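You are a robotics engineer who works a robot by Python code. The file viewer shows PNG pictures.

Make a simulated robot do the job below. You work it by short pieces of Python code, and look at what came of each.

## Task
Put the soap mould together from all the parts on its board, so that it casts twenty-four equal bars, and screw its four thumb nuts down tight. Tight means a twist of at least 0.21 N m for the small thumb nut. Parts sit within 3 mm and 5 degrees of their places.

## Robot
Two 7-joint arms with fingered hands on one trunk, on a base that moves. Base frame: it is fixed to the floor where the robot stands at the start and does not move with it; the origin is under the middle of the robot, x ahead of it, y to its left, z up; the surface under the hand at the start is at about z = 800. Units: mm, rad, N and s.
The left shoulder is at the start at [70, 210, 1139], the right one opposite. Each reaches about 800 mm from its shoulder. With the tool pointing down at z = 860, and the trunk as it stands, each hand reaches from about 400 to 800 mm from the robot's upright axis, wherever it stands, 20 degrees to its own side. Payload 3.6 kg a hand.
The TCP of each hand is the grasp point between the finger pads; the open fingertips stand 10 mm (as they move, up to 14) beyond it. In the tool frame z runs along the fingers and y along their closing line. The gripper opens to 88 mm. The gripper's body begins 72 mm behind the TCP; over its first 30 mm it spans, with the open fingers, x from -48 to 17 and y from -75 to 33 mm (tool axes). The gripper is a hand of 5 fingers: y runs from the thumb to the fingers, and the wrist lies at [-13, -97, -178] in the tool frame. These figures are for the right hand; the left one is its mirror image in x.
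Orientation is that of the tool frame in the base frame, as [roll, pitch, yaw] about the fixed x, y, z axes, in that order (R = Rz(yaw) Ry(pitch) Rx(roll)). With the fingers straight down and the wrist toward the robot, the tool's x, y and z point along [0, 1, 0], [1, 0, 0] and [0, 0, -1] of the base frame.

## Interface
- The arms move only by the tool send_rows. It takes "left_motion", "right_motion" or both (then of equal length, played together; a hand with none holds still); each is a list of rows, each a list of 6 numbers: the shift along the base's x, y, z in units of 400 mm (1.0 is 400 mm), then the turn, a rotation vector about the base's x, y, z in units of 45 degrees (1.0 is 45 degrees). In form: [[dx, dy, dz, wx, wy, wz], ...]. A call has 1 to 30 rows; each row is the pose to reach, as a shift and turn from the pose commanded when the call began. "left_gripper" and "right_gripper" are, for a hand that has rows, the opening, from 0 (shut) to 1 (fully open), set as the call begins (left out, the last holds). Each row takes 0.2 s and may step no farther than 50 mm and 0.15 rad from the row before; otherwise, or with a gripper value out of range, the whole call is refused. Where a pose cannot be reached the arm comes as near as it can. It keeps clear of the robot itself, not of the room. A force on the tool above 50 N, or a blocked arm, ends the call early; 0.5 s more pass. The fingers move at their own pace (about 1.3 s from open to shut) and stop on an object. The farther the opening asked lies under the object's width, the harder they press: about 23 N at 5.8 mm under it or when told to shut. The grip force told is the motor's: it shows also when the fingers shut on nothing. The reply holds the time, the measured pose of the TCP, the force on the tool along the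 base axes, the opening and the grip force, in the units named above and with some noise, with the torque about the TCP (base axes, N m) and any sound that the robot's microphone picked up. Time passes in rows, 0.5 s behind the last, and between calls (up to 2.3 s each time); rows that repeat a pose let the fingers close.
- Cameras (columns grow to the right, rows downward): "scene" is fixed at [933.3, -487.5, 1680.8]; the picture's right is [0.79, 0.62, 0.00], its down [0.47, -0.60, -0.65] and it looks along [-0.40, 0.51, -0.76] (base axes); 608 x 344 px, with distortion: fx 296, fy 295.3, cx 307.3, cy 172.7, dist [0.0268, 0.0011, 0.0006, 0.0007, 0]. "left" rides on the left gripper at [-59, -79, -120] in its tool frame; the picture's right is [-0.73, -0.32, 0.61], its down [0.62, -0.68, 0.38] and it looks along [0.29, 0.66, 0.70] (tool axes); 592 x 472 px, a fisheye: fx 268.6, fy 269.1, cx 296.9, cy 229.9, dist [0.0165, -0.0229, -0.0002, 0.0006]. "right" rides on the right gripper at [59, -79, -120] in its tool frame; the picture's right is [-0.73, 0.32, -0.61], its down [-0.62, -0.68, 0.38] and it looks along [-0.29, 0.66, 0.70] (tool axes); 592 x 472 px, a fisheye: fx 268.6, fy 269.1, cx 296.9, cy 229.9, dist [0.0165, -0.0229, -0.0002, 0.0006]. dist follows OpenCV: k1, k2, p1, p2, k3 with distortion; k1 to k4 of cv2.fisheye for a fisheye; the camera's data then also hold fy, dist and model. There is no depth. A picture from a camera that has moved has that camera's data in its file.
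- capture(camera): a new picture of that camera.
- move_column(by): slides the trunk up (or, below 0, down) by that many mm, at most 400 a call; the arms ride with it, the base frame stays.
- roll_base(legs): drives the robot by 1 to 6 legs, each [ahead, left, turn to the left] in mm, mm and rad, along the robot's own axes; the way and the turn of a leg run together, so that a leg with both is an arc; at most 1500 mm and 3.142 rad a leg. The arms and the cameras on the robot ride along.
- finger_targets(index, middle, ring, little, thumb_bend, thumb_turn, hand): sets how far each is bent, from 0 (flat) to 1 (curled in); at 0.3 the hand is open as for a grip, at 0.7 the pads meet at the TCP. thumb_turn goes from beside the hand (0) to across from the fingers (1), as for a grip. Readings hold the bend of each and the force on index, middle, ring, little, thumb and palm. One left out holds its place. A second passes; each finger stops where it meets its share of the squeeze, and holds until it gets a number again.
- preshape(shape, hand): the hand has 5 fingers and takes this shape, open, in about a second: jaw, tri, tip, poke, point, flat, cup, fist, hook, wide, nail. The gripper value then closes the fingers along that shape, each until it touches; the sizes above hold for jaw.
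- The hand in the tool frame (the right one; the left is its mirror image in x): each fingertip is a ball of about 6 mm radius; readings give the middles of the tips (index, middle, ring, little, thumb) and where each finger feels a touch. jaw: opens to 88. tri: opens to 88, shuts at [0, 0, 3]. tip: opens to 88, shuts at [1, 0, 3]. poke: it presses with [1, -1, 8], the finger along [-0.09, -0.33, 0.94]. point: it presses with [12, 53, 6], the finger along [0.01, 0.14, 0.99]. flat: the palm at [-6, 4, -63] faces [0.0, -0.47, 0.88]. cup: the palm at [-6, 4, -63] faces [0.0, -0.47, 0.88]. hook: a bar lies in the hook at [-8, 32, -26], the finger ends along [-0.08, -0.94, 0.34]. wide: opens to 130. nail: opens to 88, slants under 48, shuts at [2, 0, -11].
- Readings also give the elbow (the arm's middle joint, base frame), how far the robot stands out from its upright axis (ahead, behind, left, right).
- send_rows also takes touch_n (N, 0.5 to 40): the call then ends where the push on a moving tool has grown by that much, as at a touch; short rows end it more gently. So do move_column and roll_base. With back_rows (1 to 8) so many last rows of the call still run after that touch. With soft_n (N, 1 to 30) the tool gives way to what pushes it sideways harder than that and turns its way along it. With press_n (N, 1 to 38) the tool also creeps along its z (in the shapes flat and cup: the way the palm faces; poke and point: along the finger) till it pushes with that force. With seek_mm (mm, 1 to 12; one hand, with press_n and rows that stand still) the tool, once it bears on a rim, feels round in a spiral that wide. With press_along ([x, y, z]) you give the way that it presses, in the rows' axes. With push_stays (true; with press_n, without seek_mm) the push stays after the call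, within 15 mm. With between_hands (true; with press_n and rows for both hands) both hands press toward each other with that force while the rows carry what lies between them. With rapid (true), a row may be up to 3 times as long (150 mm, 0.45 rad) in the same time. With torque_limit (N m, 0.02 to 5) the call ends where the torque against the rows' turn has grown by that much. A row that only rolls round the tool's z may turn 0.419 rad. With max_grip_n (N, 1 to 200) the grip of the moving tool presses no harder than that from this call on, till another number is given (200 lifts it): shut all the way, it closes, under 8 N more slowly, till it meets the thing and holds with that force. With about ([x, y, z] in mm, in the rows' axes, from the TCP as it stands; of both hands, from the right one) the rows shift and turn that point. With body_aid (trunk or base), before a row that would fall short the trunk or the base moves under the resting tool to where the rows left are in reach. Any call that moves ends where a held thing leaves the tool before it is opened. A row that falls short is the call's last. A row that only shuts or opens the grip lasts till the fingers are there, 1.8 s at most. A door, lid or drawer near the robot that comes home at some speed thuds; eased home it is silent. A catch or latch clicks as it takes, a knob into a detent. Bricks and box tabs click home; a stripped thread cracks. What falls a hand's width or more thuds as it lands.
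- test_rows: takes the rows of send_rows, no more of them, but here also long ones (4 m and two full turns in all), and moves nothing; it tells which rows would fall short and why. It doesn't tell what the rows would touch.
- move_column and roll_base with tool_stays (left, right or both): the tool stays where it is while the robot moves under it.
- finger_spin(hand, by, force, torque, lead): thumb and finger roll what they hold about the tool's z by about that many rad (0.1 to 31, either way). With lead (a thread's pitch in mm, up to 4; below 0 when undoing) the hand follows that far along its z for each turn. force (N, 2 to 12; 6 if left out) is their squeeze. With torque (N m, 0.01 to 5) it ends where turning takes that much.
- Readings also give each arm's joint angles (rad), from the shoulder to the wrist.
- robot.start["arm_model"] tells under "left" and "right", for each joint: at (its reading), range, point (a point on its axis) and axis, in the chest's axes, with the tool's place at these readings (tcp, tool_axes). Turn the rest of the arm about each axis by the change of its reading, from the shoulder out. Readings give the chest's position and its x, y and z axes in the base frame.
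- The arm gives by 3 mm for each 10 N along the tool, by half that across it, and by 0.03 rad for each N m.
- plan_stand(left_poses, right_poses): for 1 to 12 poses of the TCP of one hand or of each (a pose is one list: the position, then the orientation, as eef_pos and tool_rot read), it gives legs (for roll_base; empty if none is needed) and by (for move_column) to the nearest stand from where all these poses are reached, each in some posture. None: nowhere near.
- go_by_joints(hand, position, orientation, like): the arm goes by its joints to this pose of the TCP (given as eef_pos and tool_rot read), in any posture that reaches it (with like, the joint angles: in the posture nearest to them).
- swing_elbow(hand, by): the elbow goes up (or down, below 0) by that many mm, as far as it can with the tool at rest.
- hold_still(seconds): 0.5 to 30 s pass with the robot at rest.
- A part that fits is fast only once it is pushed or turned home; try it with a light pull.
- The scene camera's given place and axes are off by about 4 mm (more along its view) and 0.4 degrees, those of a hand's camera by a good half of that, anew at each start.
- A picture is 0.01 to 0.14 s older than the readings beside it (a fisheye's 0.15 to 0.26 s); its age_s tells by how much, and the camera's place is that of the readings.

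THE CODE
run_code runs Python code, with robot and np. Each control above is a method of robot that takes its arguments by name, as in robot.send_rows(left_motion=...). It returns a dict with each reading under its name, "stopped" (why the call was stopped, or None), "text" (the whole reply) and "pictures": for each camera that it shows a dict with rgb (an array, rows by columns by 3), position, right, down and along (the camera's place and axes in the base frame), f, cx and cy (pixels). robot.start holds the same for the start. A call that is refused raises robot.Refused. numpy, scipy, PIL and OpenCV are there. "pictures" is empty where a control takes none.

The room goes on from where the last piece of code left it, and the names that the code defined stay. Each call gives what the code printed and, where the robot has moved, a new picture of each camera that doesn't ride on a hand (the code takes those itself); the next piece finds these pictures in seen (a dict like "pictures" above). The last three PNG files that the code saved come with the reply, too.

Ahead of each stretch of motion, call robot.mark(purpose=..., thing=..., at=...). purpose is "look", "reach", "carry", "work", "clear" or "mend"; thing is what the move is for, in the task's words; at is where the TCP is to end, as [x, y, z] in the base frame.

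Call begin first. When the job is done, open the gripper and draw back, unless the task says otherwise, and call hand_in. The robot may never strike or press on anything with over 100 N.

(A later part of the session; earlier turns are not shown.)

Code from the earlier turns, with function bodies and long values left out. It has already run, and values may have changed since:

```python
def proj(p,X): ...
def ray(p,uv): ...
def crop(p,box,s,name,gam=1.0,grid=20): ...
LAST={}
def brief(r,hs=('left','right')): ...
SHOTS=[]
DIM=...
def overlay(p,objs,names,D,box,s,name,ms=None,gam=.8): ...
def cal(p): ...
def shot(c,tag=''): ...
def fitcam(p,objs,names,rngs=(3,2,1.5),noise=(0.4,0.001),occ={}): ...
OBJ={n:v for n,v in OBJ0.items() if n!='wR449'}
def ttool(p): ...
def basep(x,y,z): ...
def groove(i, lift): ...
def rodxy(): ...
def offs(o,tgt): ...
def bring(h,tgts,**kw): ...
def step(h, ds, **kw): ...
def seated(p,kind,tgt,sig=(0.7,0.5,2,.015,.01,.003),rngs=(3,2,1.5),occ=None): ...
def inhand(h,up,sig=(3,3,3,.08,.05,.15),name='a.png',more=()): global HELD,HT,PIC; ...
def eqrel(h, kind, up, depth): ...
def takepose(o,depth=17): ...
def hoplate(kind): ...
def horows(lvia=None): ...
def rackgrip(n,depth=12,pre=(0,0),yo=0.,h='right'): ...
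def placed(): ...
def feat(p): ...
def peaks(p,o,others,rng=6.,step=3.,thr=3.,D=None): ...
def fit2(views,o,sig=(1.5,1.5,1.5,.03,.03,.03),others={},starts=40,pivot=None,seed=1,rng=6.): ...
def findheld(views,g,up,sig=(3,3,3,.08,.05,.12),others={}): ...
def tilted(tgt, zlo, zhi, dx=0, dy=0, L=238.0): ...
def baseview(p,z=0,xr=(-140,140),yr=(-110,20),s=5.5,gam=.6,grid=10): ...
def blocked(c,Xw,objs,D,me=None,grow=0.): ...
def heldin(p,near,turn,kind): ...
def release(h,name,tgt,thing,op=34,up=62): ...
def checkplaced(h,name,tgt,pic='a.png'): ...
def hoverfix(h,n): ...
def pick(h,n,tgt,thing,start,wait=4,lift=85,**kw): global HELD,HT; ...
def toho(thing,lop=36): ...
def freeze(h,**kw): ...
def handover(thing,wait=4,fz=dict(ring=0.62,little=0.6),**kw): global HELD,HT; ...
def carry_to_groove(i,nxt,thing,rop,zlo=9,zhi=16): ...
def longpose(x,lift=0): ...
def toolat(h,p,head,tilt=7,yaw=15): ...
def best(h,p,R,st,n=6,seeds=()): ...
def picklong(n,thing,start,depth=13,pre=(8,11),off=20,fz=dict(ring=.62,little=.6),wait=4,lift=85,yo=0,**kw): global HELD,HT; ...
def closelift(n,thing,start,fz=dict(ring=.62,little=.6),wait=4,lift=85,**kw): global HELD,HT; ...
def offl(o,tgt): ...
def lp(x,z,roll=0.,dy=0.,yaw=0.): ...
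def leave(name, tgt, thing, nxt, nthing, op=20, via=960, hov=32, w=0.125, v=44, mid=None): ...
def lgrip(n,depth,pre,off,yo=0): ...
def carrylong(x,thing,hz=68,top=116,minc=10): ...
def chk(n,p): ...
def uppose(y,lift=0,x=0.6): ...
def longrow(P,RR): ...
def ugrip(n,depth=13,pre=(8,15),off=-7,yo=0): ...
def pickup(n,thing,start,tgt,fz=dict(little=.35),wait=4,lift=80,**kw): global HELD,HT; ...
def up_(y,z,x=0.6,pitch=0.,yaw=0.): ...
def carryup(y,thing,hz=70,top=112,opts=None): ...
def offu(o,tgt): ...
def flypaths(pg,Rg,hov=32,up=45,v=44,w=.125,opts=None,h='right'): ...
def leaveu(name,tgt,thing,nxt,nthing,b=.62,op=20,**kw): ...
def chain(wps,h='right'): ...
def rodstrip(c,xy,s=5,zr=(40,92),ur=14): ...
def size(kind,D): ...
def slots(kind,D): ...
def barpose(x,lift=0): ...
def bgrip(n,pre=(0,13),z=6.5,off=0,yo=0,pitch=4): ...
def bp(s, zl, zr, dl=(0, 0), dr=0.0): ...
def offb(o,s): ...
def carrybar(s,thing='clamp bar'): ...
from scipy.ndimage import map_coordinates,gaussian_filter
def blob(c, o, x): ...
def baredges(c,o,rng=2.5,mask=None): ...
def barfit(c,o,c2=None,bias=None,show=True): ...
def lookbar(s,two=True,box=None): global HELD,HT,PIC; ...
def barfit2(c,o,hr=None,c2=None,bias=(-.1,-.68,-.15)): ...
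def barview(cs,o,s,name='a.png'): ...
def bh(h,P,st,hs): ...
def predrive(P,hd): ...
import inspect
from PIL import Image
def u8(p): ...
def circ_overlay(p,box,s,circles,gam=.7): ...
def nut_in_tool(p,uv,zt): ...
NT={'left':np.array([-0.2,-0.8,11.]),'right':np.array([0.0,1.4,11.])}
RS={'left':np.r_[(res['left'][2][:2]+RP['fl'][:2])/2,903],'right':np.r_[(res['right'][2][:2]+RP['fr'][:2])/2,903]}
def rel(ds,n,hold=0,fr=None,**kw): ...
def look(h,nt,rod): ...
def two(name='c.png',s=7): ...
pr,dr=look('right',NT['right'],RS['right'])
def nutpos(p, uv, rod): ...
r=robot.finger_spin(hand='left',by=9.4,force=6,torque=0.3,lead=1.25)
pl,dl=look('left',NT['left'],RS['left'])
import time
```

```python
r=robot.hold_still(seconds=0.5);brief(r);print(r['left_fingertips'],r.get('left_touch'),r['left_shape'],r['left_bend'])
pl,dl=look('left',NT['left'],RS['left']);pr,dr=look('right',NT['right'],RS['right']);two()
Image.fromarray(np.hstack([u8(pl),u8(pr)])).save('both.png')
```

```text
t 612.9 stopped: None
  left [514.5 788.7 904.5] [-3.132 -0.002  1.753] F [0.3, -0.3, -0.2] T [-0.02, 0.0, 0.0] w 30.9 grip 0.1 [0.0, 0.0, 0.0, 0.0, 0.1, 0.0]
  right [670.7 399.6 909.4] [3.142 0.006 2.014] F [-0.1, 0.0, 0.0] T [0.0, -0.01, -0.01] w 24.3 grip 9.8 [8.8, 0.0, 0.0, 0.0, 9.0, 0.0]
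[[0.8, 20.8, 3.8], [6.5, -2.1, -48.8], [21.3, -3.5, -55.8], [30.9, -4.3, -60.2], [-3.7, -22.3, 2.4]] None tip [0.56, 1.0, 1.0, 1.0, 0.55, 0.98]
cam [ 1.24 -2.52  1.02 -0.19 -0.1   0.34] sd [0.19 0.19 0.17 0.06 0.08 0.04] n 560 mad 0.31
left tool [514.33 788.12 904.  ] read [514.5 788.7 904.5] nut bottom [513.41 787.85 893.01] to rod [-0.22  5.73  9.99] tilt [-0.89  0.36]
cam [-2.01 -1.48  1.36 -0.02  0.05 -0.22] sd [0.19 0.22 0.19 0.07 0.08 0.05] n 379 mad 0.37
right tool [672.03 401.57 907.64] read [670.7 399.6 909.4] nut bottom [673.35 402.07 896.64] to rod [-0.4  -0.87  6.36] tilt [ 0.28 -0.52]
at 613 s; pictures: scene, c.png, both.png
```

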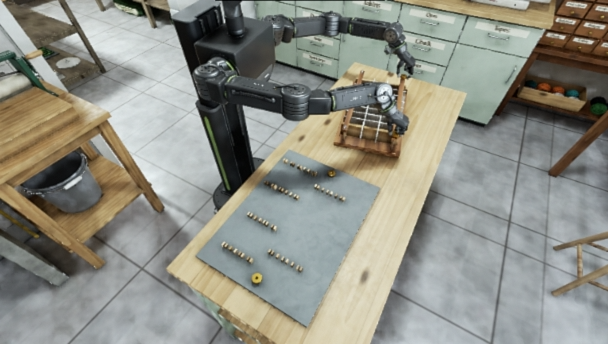

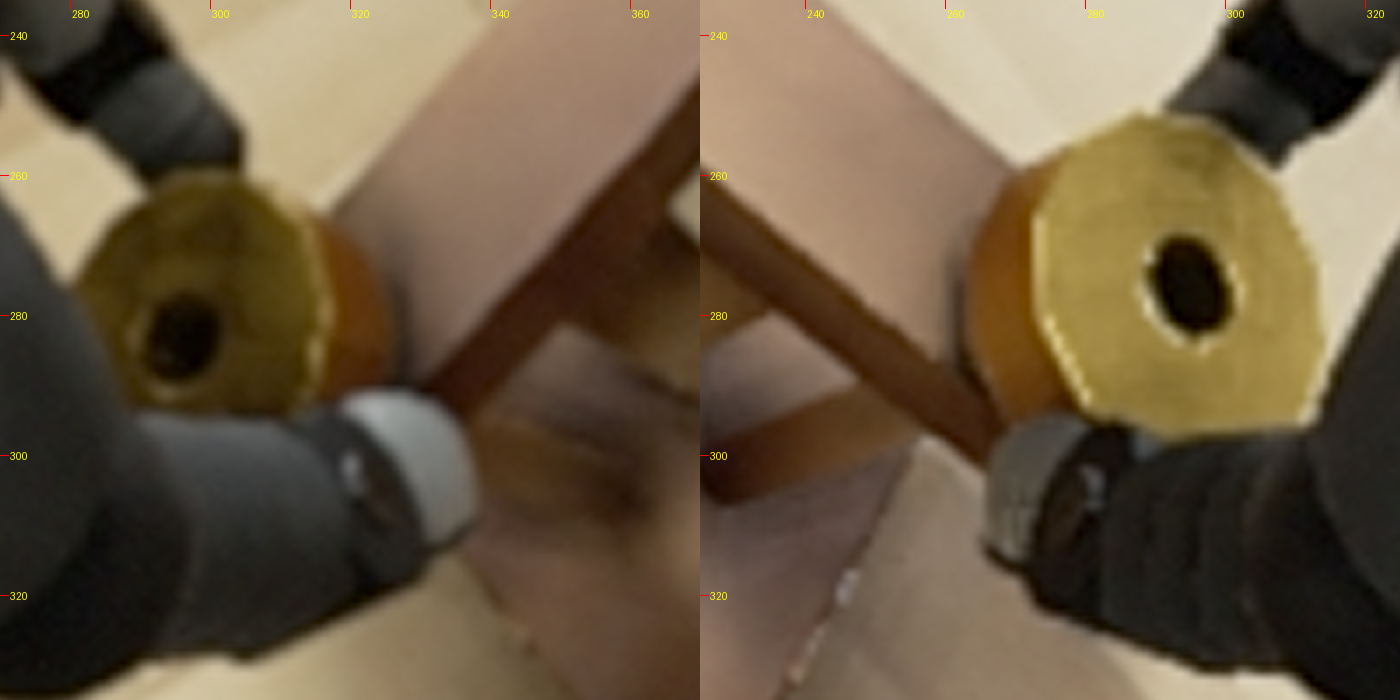

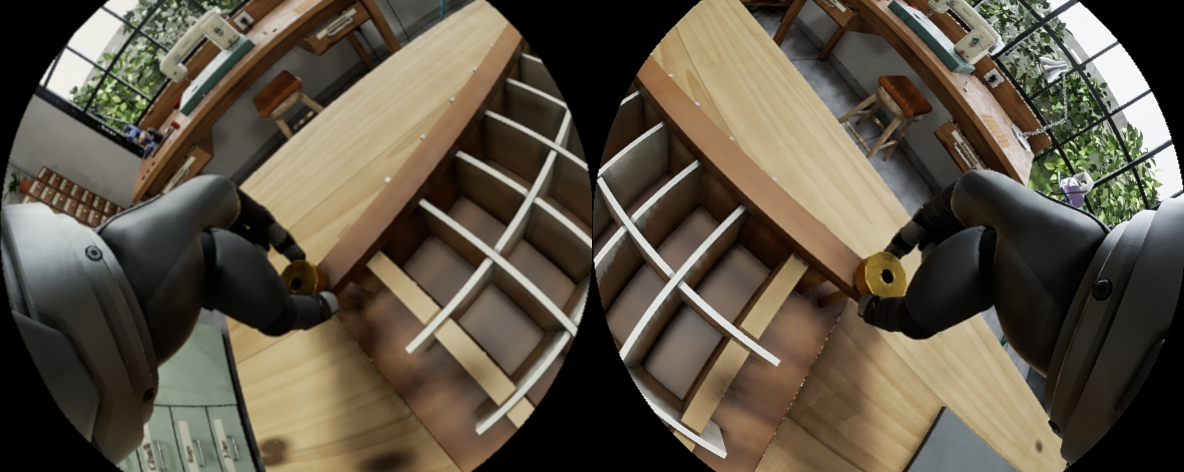

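```python
rs=[p for p in SHOTS if p['cam']=='right'];p0=rs[-2];p1=rs[-1]
print(p0['tp'],p1['tp'],placed())
a=np.array(crop(p0,(0,40,340,440),2.5,None,.7)).mean(2);b=np.array(crop(p1,(0,40,340,440),2.5,None,.7)).mean(2)
Image.fromarray(np.dstack([a,b,b]).astype(np.uint8)).save('d.png')
nb=[n for n in placed() if 'bar' not in n]
for p in (p0,p1,pl):
    fitcam(p,OBJ,nb,noise=(1.5,.002));print(ttool(p)[0])
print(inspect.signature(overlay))
overlay(cal(p1),OBJ,['LbarF'],DIM,(20,60,300,340),3.5,'o1.png')
overlay(cal(pl),OBJ,['LbarF'],DIM,(290,30,570,310),3.5,'o2.png')
print(OBJ['LbarF'],DIM.get('LbarF'))
```

```text
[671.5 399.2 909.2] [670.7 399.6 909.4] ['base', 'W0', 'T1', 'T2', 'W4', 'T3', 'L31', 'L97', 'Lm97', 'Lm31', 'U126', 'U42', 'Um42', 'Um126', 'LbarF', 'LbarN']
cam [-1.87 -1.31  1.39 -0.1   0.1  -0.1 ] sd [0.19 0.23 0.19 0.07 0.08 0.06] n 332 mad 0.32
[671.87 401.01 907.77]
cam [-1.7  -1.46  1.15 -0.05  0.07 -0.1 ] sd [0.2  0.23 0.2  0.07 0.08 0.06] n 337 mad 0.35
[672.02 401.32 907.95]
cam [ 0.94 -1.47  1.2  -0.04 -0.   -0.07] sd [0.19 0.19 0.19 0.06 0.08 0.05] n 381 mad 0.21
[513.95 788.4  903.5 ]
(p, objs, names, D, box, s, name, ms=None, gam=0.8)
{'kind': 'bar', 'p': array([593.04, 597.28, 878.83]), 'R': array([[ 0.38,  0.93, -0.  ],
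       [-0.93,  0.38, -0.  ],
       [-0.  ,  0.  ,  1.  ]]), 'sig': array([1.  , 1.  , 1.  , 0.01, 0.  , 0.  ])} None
at 613 s; pictures: d.png, o1.png, o2.png
```

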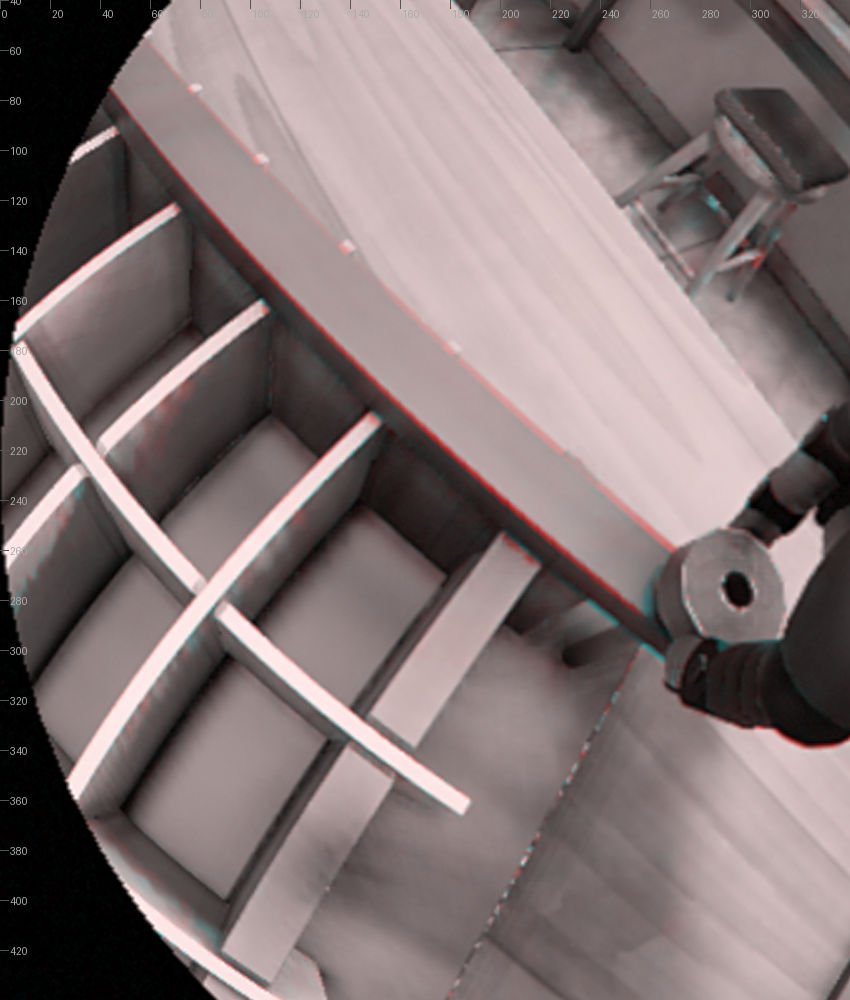

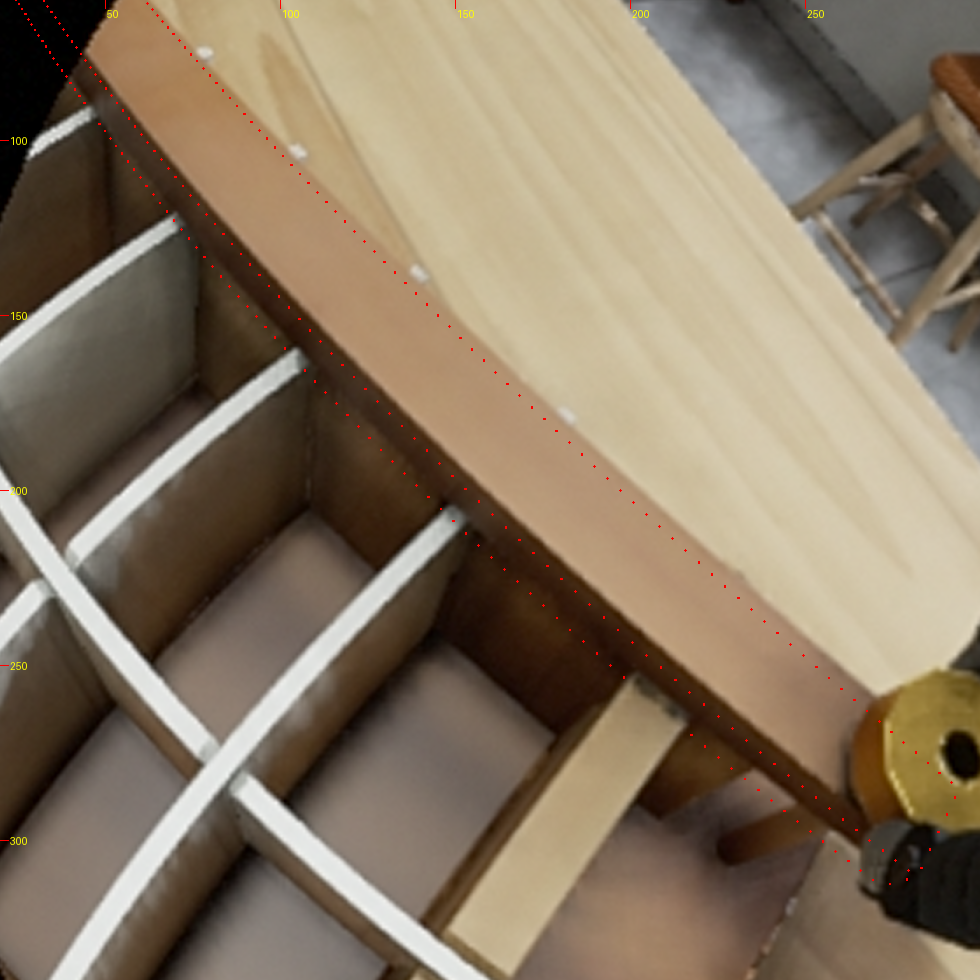

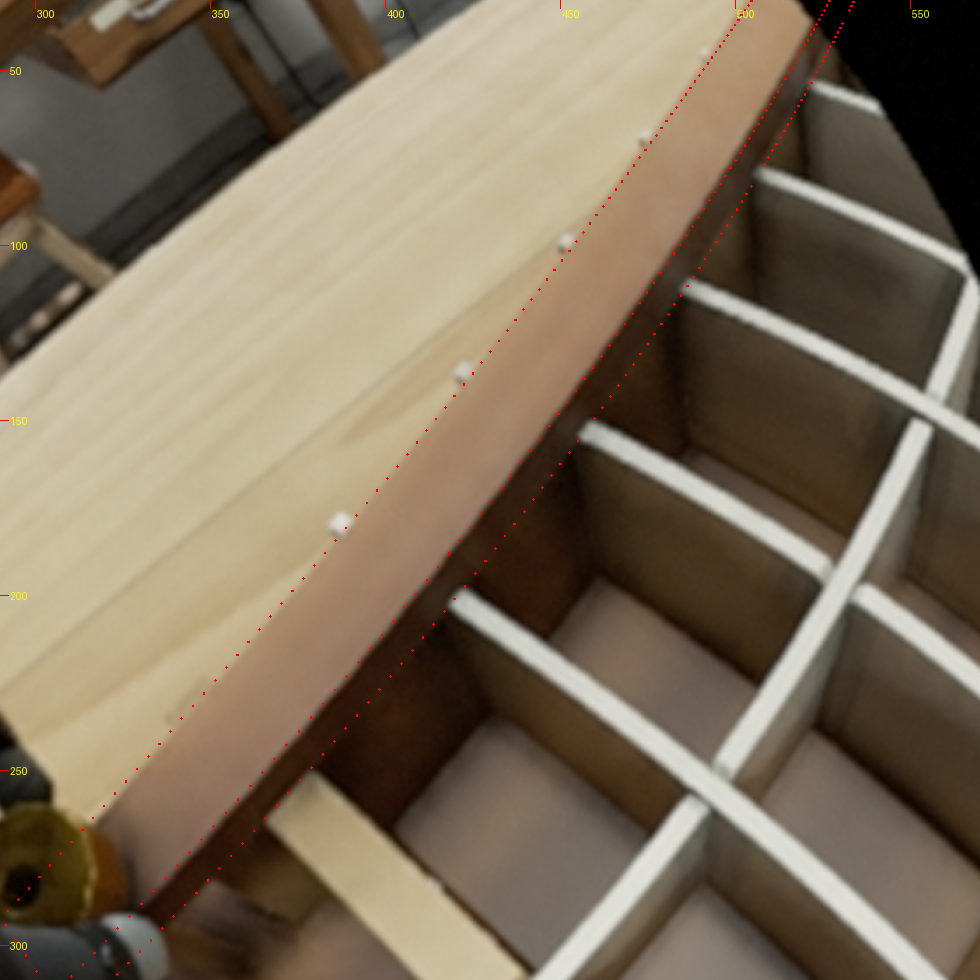

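```python
print(nutpos(pl,(296.2,283.3),RS['left']),nutpos(p1,(295.4,275.6),RS['right']),nutpos(p0,(295.4,275.6),RS['right']))
import copy
def barlift(p,name,ys):
    # height of the bar's top edges (near, far) above nominal at stations along it
    q=cal(p);o=OBJ[name];g=gaussian_filter(p['rgb'].mean(2),.6);out=[]
    ax=OBJ['base']['R'][:,1] if abs(OBJ['base']['R'][:,1]@np.array([-.378,.926,0]))>.9 else OBJ['base']['R'][:,0]*np.sign(OBJ['base']['R'][:,0]@np.array([-.378,.926,0]))
    xb=98.3 if name=='LbarF' else -97.0
    for y in ys:
        row=[]
        for dx in (-BW/2,BW/2):
            dz=np.arange(-3,7,.1);P=np.array([[basep(xb+dx,y+dy,0)*[1,1,0]+[0,0,890.6+z] for z in dz] for dy in np.arange(-6,7,1.5)])
            uv=proj(q,P);I=map_coordinates(g,[uv[...,1],uv[...,0]],order=1).mean(0);d=np.abs(np.gradient(I));row.append(round(dz[d.argmax()],1))
        out.append((y,*row))
    return out
print({k:v for k,v in DIM.items() if 'b' in k.lower()})
```

```text
(np.float64(905.3111768612813), array([-0.06,  0.05])) (np.float64(913.304409704427), array([0.04, 0.2 ])) (np.float64(913.016874467058), array([-0.02, -0.12]))
{'BL': np.float64(462.74411170523535), 'BW': np.float64(269.7256697382064)}
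at 613 s; pictures: none, as the robot has not moved
```

```python
robot.mark(purpose='work',thing='thumb nut',at=[671.5,399.3,903.5])
r=robot.finger_spin(hand='right',by=14,force=6,torque=0.1,lead=1.5);brief(r,['right']);print(r['right_fingertips'])
def look(h,nt,rod):
    p=shot(h);fitcam(p,OBJ,nb,noise=(1.5,.002));tp,tR=ttool(p);N=tp+tR@nt
    print(h,'tool',tp,'read',p['tp'],'nut bottom',N,'to rod',rod-N,'tilt',np.degrees(tR[:2,2]));return p,rod-N
pr,dr=look('right',NT['right'],RS['right']);two()
overlay(cal(pr),OBJ,['LbarF'],DIM,(20,60,300,340),3.5,'o1.png')
```

```text
t 654.7 stopped: None
  right [670.7 400.  905.3] [3.142 0.006 2.014] F [-0.1, 1.3, 0.0] T [0.01, 0.0, 0.01] w 29.9 grip 0.0 [0.0, 0.0, 0.1, 0.1, 0.1, 0.1]
  | fingers rolled: 14.015
  | strokes: 21
[[6.6, 20.8, 3.3], [-7.2, -2.6, -42.8], [-21.4, -5.6, -49.0], [-31.0, -5.2, -54.8], [-6.8, -20.5, 2.4]]
cam [-1.17 -1.84  0.95 -0.02  0.05 -0.08] sd [0.19 0.22 0.19 0.07 0.08 0.06] n 341 mad 0.36
right tool [671.66 401.47 904.59] read [670.7 400.  905.3] nut bottom [672.97 401.98 893.59] to rod [-0.02 -0.78  9.41] tilt [ 0.25 -0.43]
at 655 s; pictures: scene, c.png, o1.png
```

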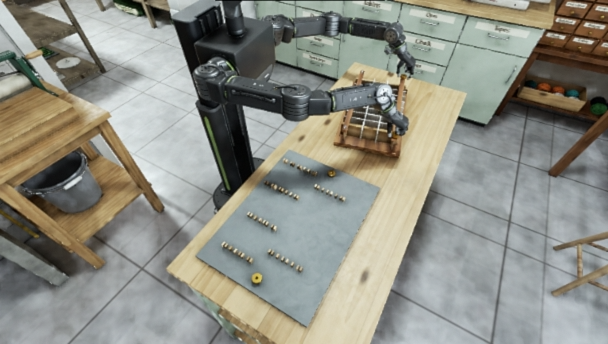

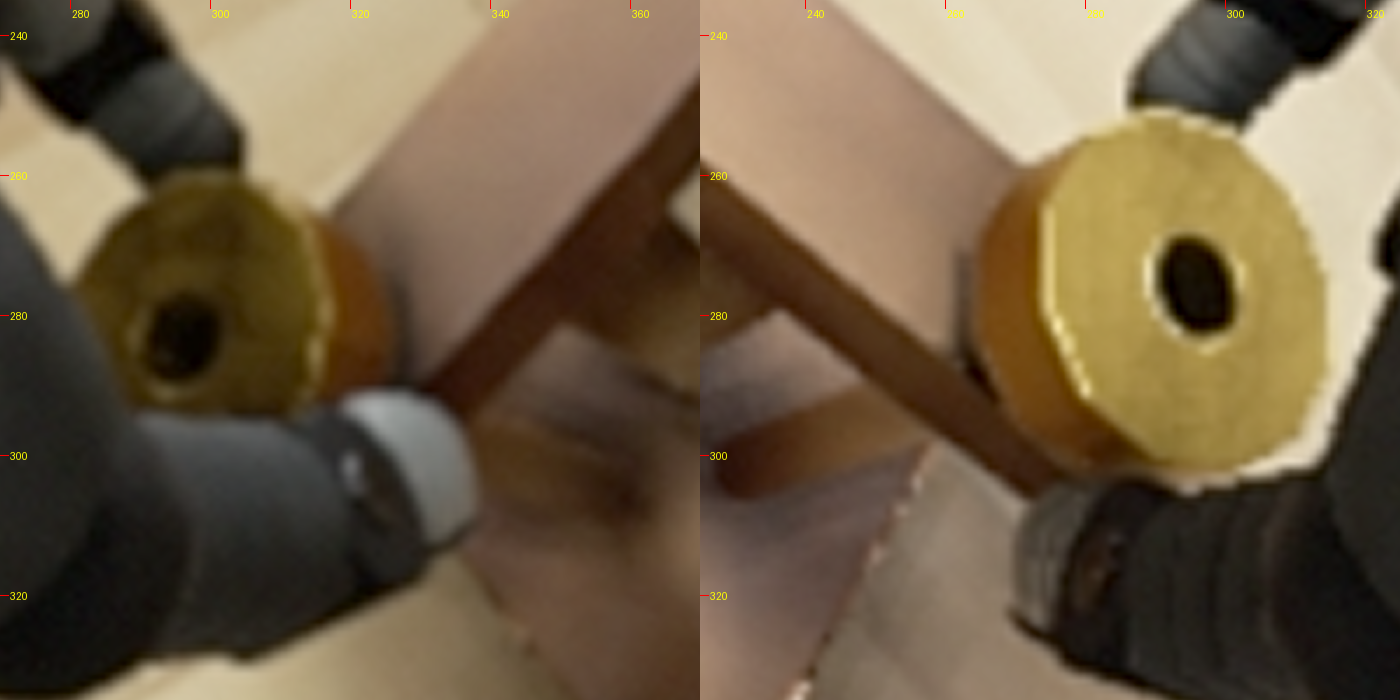

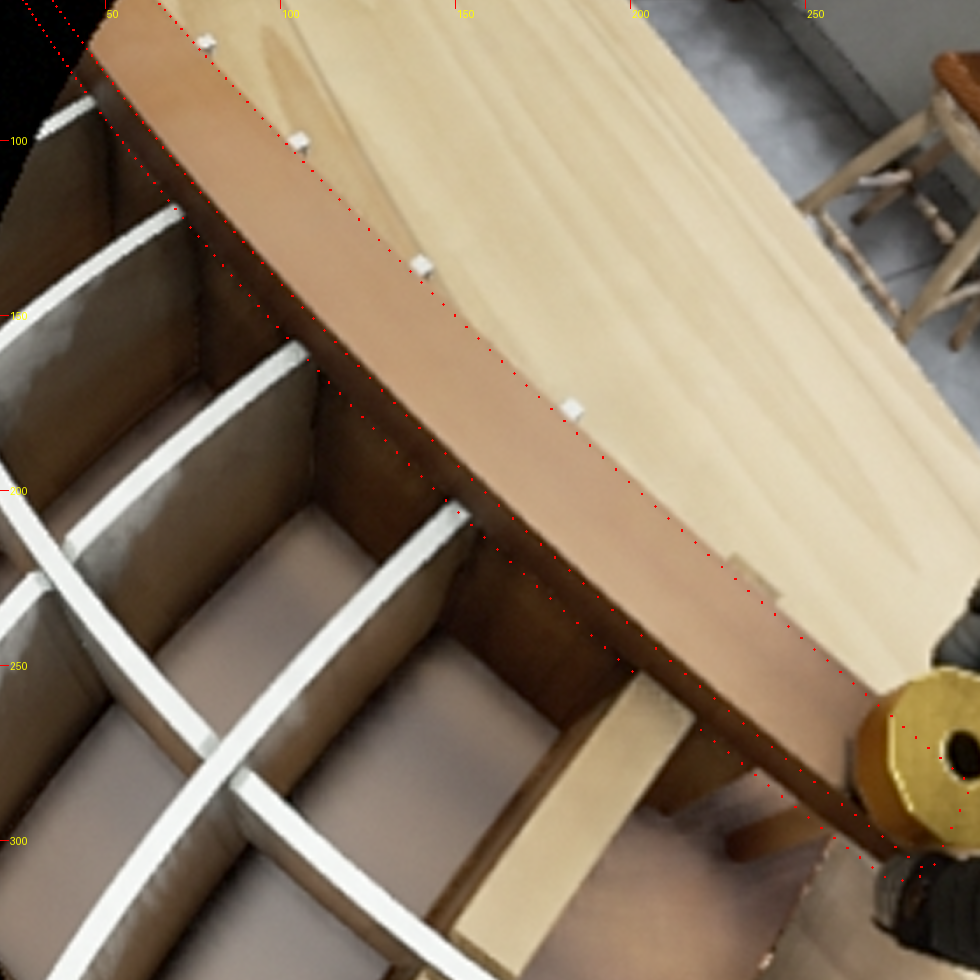

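```python
r=robot.finger_spin(hand='right',by=14,force=6,torque=0.1,lead=1.5);brief(r,['right']);print(r['right_fingertips'])
pr,dr=look('right',NT['right'],RS['right']);two()
overlay(cal(pr),OBJ,['LbarF'],DIM,(20,60,300,340),3.5,'o1.png')
```

```text
t 703.7 stopped: the twist at the wrist rose to the torque asked for
  right [671.6 400.  902.2] [-3.135  0.004  1.999] F [0.3, 0.3, 0.7] T [0.01, 0.05, 0.01] w 33.1 grip 0.1 [0.0, 0.1, 0.0, 0.1, 0.1, 0.0]
  | fingers rolled: 8.622
  | strokes: 14
  | stopped: the twist at the wrist rose to the torque asked for
[[1.2, 21.8, 3.7], [-6.7, -3.3, -40.7], [-21.2, -6.6, -47.0], [-30.7, -7.1, -52.9], [0.1, -23.6, 2.2]]
cam [-0.96 -1.22  0.81 -0.02  0.09 -0.12] sd [0.19 0.22 0.2  0.07 0.08 0.06] n 327 mad 0.35
right tool [672.66 401.51 902.3 ] read [671.6 400.  902.2] nut bottom [673.9  402.01 891.29] to rod [-0.95 -0.8  11.71] tilt [-0.16 -0.45]
at 704 s; pictures: scene, c.png, o1.png
```

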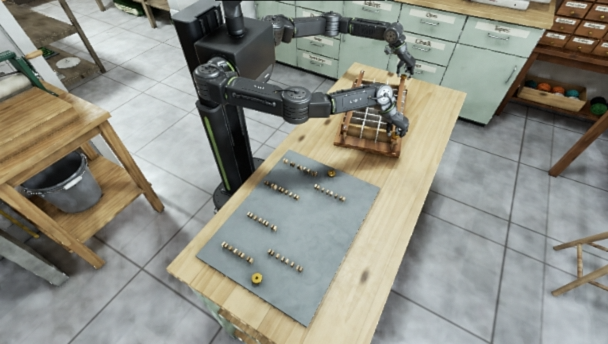

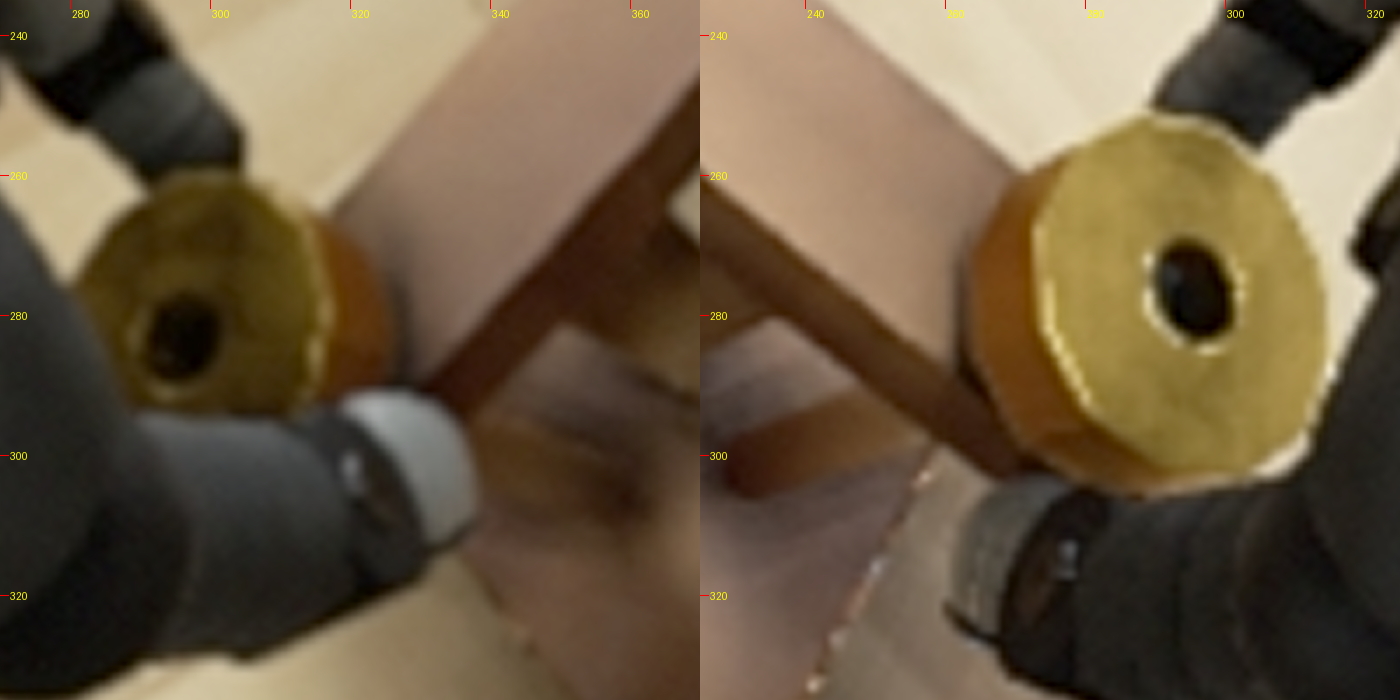

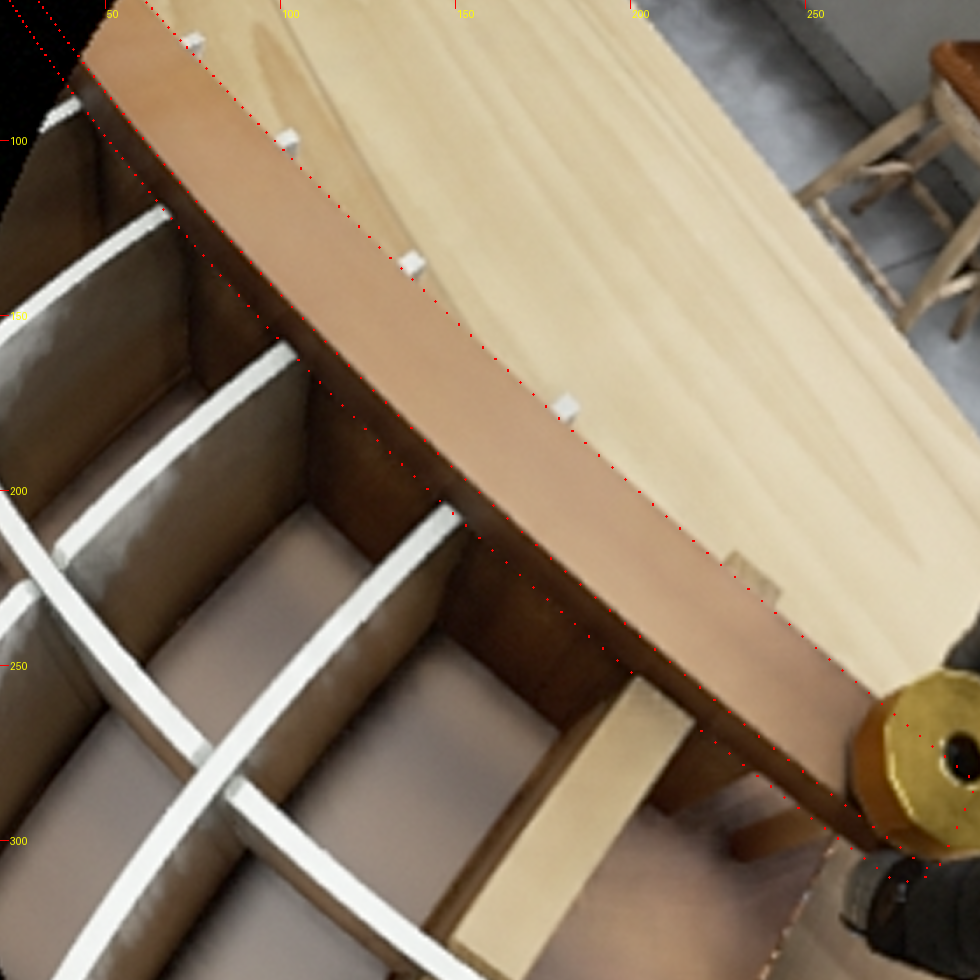

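```python
print(nutpos(pr,(295.6,276.3),RS['right']))
tp,tR=ttool(pr);off=RS['right']-tp;off[2]=0;print('rod from TCP',off,tR.T@off)
def tq(h,n=1):
    return LAST[h+'_wrist_torque'][2]
r=robot.send_rows(right_motion=[[0]*6],right_gripper=0,max_grip_n=22);brief(r,['right']);print(r['right_fingertips'],r.get('right_touch'))
```

```text
(np.float64(908.2954946826013), array([0.03, 0.13]))
rod from TCP [ 0.29 -0.31  0.  ] [-0.4   0.14  0.  ]
t 704.8 stopped: None
  right [671.6 400.3 901.9] [-3.135  0.004  2.001] F [0.4, 0.4, 0.6] T [0.01, 0.0, 0.05] w 20.8 grip 22.0 [21.0, 0.0, 0.0, 0.0, 21.0, 0.0]
  | right joints allow a turn about the tool's z of: [0.698, -0.698]
[[-0.2, 16.2, 2.8], [-7.2, -2.2, -42.9], [-21.3, -5.6, -48.5], [-30.3, -7.4, -55.0], [-0.9, -18.1, 2.5]] [[0.4, 14.3, 3.0], None, None, None, [-0.7, -14.3, 2.2]]
at 705 s; pictures: scene
```

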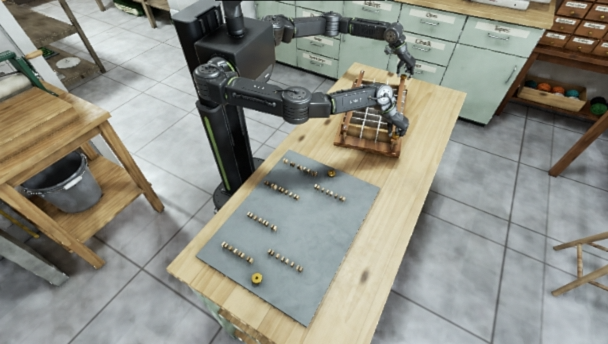

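```python
def twist(h,ang,lim,step=0.03,**kw):
    n=int(np.ceil(abs(ang)/step));rows=[[0,0,float(-abs(ang)*(i+1)/n*1.5/(2*np.pi)/400),0,0,float(-ang*(i+1)/n/(np.pi/4))] for i in range(n)]
    t=robot.test_rows(**{h+'_motion':rows})['text']
    assert 'every row is in reach' in t,t[:300]
    r=robot.send_rows(**{h+'_motion':rows},torque_limit=lim,**kw);brief(r,[h]);print('  tips',r[h+'_fingertips'][0],r[h+'_fingertips'][4],r.get(h+'_touch'));return r
pr0=shot('right')
r=twist('right',0.69,0.3)
pr=shot('right')
Image.fromarray(np.hstack([np.array(crop(p,(235,235,335,335),7,None,.7)) for p in (pr0,pr)])).save('c.png')
```

```text
t 710.4 stopped: None
  right [671.9 400.3 901.7] [-3.139  0.004  1.317] F [0.3, -2.6, -0.4] T [-0.01, -0.01, 0.22] w 19.1 grip 22.1 [21.9, 0.0, 0.1, 0.0, 22.2, 0.0]
  | right joints allow a turn about the tool's z of: [0.0, -1.396]
  tips [-0.2, 16.2, 2.8] [-0.9, -18.1, 2.5] [[-1.2, 12.9, 3.0], None, None, None, [0.1, -15.2, 2.5]]
at 710 s; pictures: scene, c.png
```

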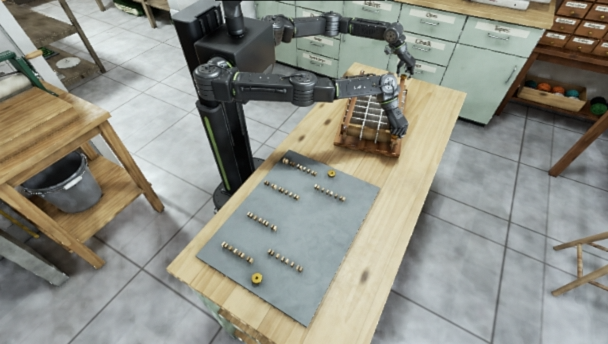

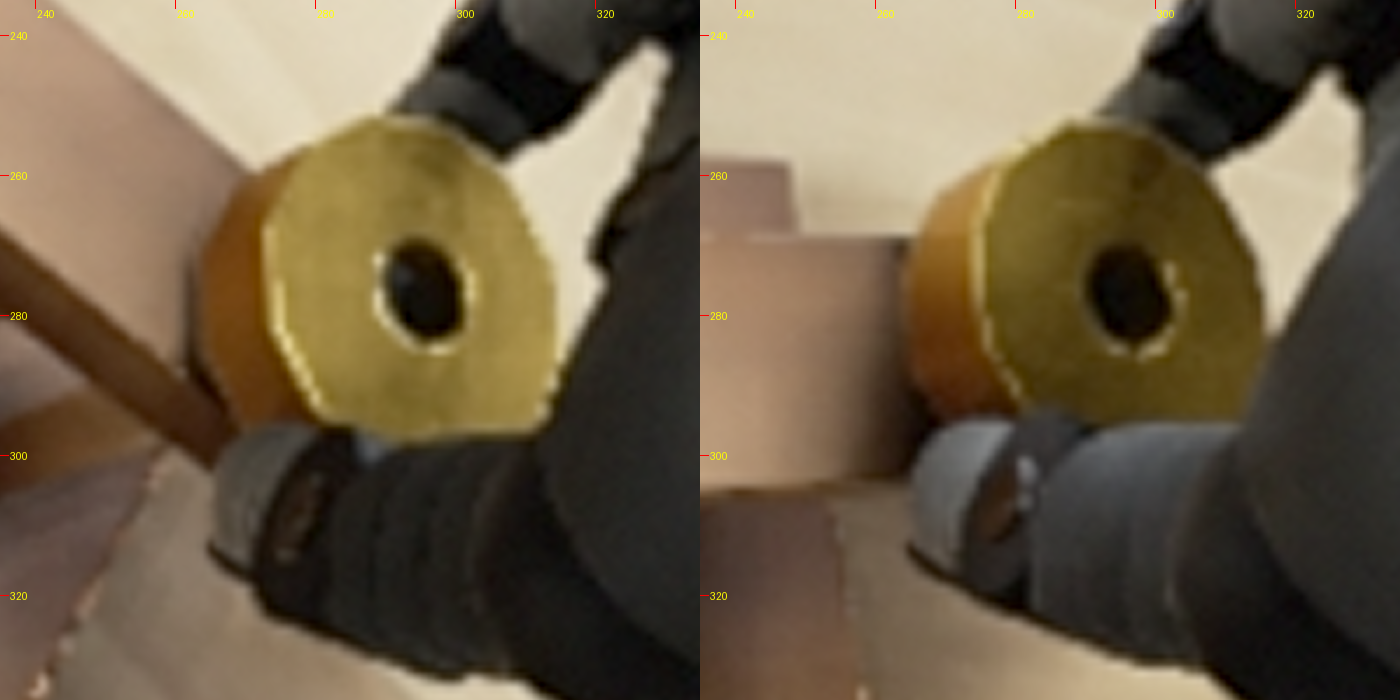

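```python
tpl,_=ttool(pl);dl_=np.r_[(RS['left']-tpl)[:2],-1.0];print(dl_)
n=7
def rr(d,ang,n,wait=1):
    return [[0]*6]*wait+[[float(x) for x in np.r_[np.array(d)*min(1,(i+1)/3)/400,0,0,ang*(i+1)/n/(np.pi/4)]] for i in range(n)]
rows={'left_motion':rr(dl_,0.55,n),'right_motion':rr([0,0,0],0.8,n)}
t=robot.test_rows(**rows)['text'];print(t[:40]);assert 'every row is in reach' in t
robot.mark(purpose='work',thing='thumb nuts',at=[671.9,400.3,901.7])
r=robot.send_rows(**rows,left_gripper=38/88,right_gripper=38/88);brief(r)
r=robot.send_rows(left_motion=[[0]*6],right_motion=[[0]*6],left_gripper=0,right_gripper=0,max_grip_n=22);brief(r);print(r.get('left_touch'),r.get('right_touch'))
pl=shot('left');pr=shot('right');two()
```

```text
[-0.76  5.18 -1.  ]
every row is in reach
left fingertips at
t 713.5 stopped: None
  left [513.4 793.1 903.6] [-3.127 -0.001  2.309] F [-0.4, -0.3, 0.4] T [0.0, -0.05, -0.04] w 37.7 grip 0.1 [0.0, 0.0, 0.0, 0.0, 0.0, 0.1]
  right [671.9 400.  902.5] [-3.141  0.004  2.111] F [-0.2, -0.4, 0.0] T [-0.04, -0.01, 0.0] w 38.6 grip 0.0 [0.0, 0.1, 0.0, 0.0, 0.0, 0.0]
  | left joints allow a turn about the tool's z of: [1.222, -1.222]
  | right joints allow a turn about the tool's z of: [0.698, -0.698]
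t 715.2 stopped: None
  left [513.3 793.1 903.4] [-3.127 -0.001  2.309] F [-0.2, -0.1, -0.7] T [0.02, -0.01, 0.05] w 21.9 grip 21.7 [16.7, 0.0, 0.0, 0.0, 17.4, 0.0]
  right [672.1 400.3 902.3] [3.141 0.003 2.112] F [-0.2, 1.3, 0.5] T [-0.03, -0.02, 0.06] w 19.5 grip 22.3 [21.4, 0.0, 0.0, 0.0, 20.4, 0.0]
  | left joints allow a turn about the tool's z of: [1.222, -1.222]
  | right joints allow a turn about the tool's z of: [0.698, -0.698]
[[-0.1, 13.4, 3.0], None, None, None, [0.0, -14.7, 2.2]] [[-1.1, 14.2, 3.3], None, None, None, [0.3, -14.0, 2.5]]
at 715 s; pictures: scene, c.png
```

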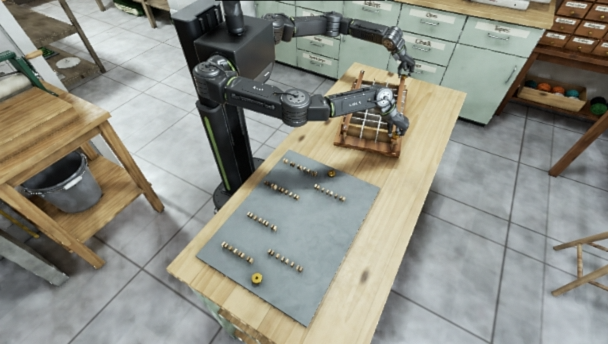

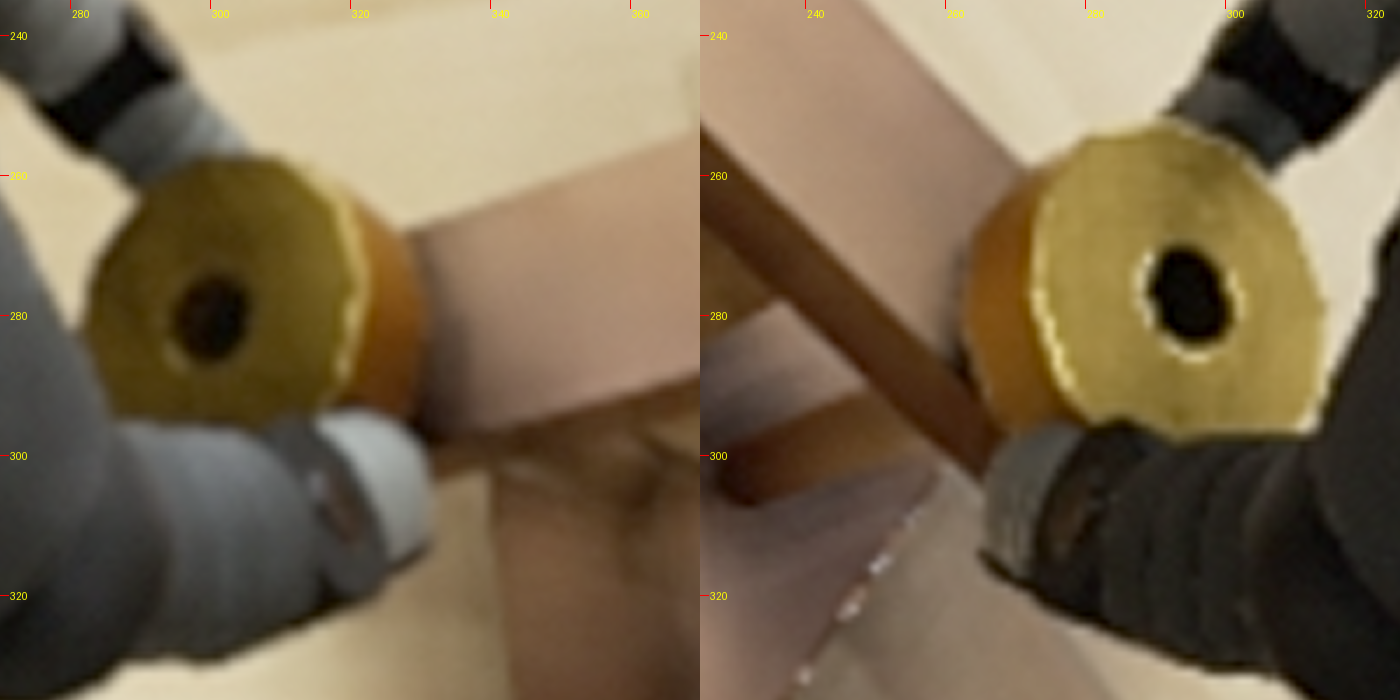

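```python
pr0,pl0=pr,pl
r=twist('right',0.78,0.3)
print(r['left_wrist_torque'])
r=twist('left',1.1,0.3)
print(r['right_wrist_torque'])
pl=shot('left');pr=shot('right');two()
```

```text
t 722.1 stopped: stopped in row 27 (right hand): the torque grew by the amount asked; the commanded pose is now the measured one
  right [672.9 399.4 904.4] [-3.138  0.006  1.371] F [-1.5, -2.4, 1.1] T [0.0, -0.06, 0.42] w 18.6 grip 21.6 [24.0, 0.0, 0.0, 0.0, 26.9, 0.1]
  | right joints allow a turn about the tool's z of: [0.0, -1.396]
  | stopped in row 27 (right hand): the torque grew by the amount asked; the commanded pose is now the measured one
  tips [-0.2, 16.0, 2.3] [-1.5, -18.7, 1.9] [[-0.7, 12.5, 3.1], None, None, None, [0.2, -16.3, 1.5]]
[0.03, -0.03, 0.08]
Traceback (most recent call last):
  File "code197", line 4, in <module>
    r=twist('left',1.1,0.3)
  File "code195", line 3, in twist
    t=robot.test_rows(**{h+'_motion':rows})['text']
      ~~~~~~~~~~~~~~~^^^^^^^^^^^^^^^^^^^^^^
Refused: the rows must be a list of 1 to 30 entries
at 722 s; pictures: scene
```

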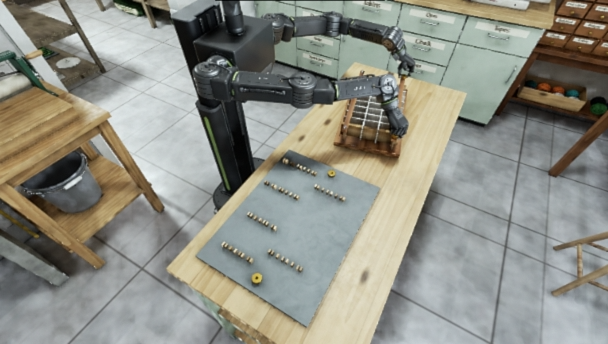

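```python
r=twist('left',1.05,0.28,step=0.0351)
print(r['right_wrist_torque'])
pl=shot('left');pr=shot('right');two()
```

```text
t 727.6 stopped: stopped in row 24 (right hand): the held thing left the tool; the commanded pose is now the measured one
  left [514.3 790.3 901.8] [-3.132  0.003  1.555] F [1.6, 0.0, -1.4] T [-0.01, -0.01, 0.0] w 7.1 grip 21.9 [0.1, 0.1, 0.0, 0.0, 0.1, 0.1]
  | left joints allow a turn about the tool's z of: [0.524, -1.92]
  | stopped in row 24 (right hand): the held thing left the tool; the commanded pose is now the measured one
  tips [-2.0, 0.8, 0.2] [-8.3, 6.5, -4.0] None
[0.05, -0.03, 0.01]
at 728 s; pictures: scene, c.png
```

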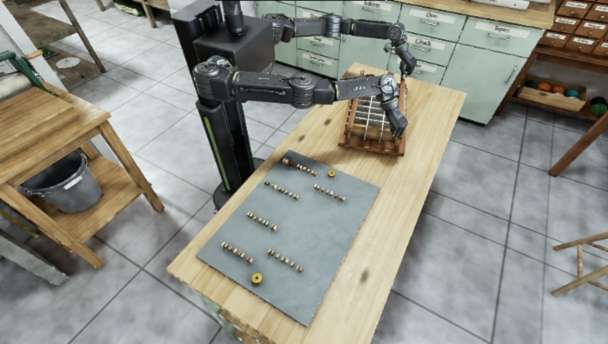

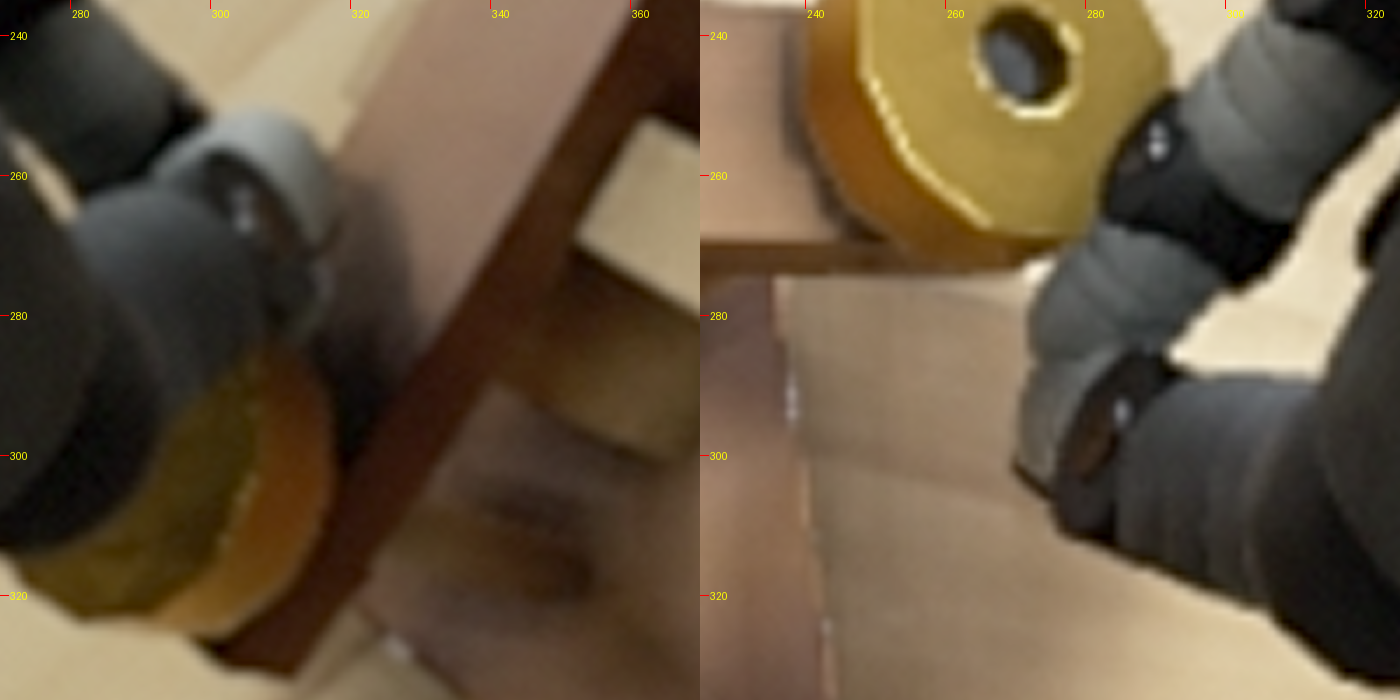

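```python
print(r['text'])
Image.fromarray(np.hstack([u8(pl),u8(pr)])).save('both.png')
ps=shot('scene');crop(ps,(310,30,450,180),6,'s.png',.8)
print(OBJ['base'])
```

```text
time_s: 727.6
left_eef_pos: [514.3, 790.3, 901.8]
left_tool_rot: [-3.132, 0.003, 1.555]
left_force: [1.6, 0.0, -1.4]
left_wrist_torque: [-0.01, -0.01, 0.0]
left_width: 7.1
left_finger_force: 21.9
left_shape: tip
left_bend: [0.73, 1.0, 1.0, 1.0, 0.74, 0.99]
left_finger forces: [0.1, 0.1, 0.0, 0.0, 0.1, 0.1]
left_fingertips: [[-2.0, 0.8, 0.2], [6.9, -2.1, -48.7], [21.9, -3.9, -54.6], [29.4, -5.1, -58.6], [-8.3, 6.5, -4.0]]
left_joint angles: [1.223, 1.011, -1.079, 1.056, 1.503, -1.033, -0.312]
left_elbow: [143.6, 700.9, 1065.6]
right_eef_pos: [669.8, 400.9, 903.7]
right_tool_rot: [-3.138, 0.006, 1.367]
right_force: [-4.6, -4.6, 3.0]
right_wrist_torque: [0.05, -0.03, 0.01]
right_width: 8.6
right_finger_force: 19.0
right_shape: tip
right_bend: [0.73, 0.93, 0.95, 0.96, 0.62, 1.0]
right_finger forces: [7.2, 0.1, 0.0, 0.1, 0.0, 0.1]
right_fingertips: [[2.9, -3.8, 0.9], [-7.5, -3.8, -39.6], [-20.2, -6.2, -47.4], [-30.2, -6.4, -52.4], [0.7, -13.7, 2.4]]
right_touch: [[7.3, 2.1, -4.5], -, -, -, -]
right_joint angles: [1.511, -0.234, -1.59, 0.513, 0.932, -1.309, 1.295]
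right_elbow: [390.7, 179.6, 1100.7]
left joints allow a turn about the tool's z of: [0.524, -1.92]
trunk travel left (down, up): [-654.0, 286.0]
robot x, y, heading: [13.4, 197.6, 0.243]
stands out: [726.0, 267.0, 544.0, 273.0]
chest position: [13.6, 203.2, 1118.2]
chest axes: [[0.9707, 0.2403, -0.0022], [-0.2403, 0.9707, -0.0015], [0.0018, 0.002, 1.0]]
stopped in row 24 (right hand): the held thing left the tool; the commanded pose is now the measured one
{'kind': 'base', 'p': array([502.04, 560.13, 823.52]), 'R': array([[ 0.93, -0.38, -0.  ],
       [ 0.38,  0.93, -0.  ],
       [ 0.  ,  0.  ,  1.  ]])}
at 728 s; pictures: both.png, s.png
```

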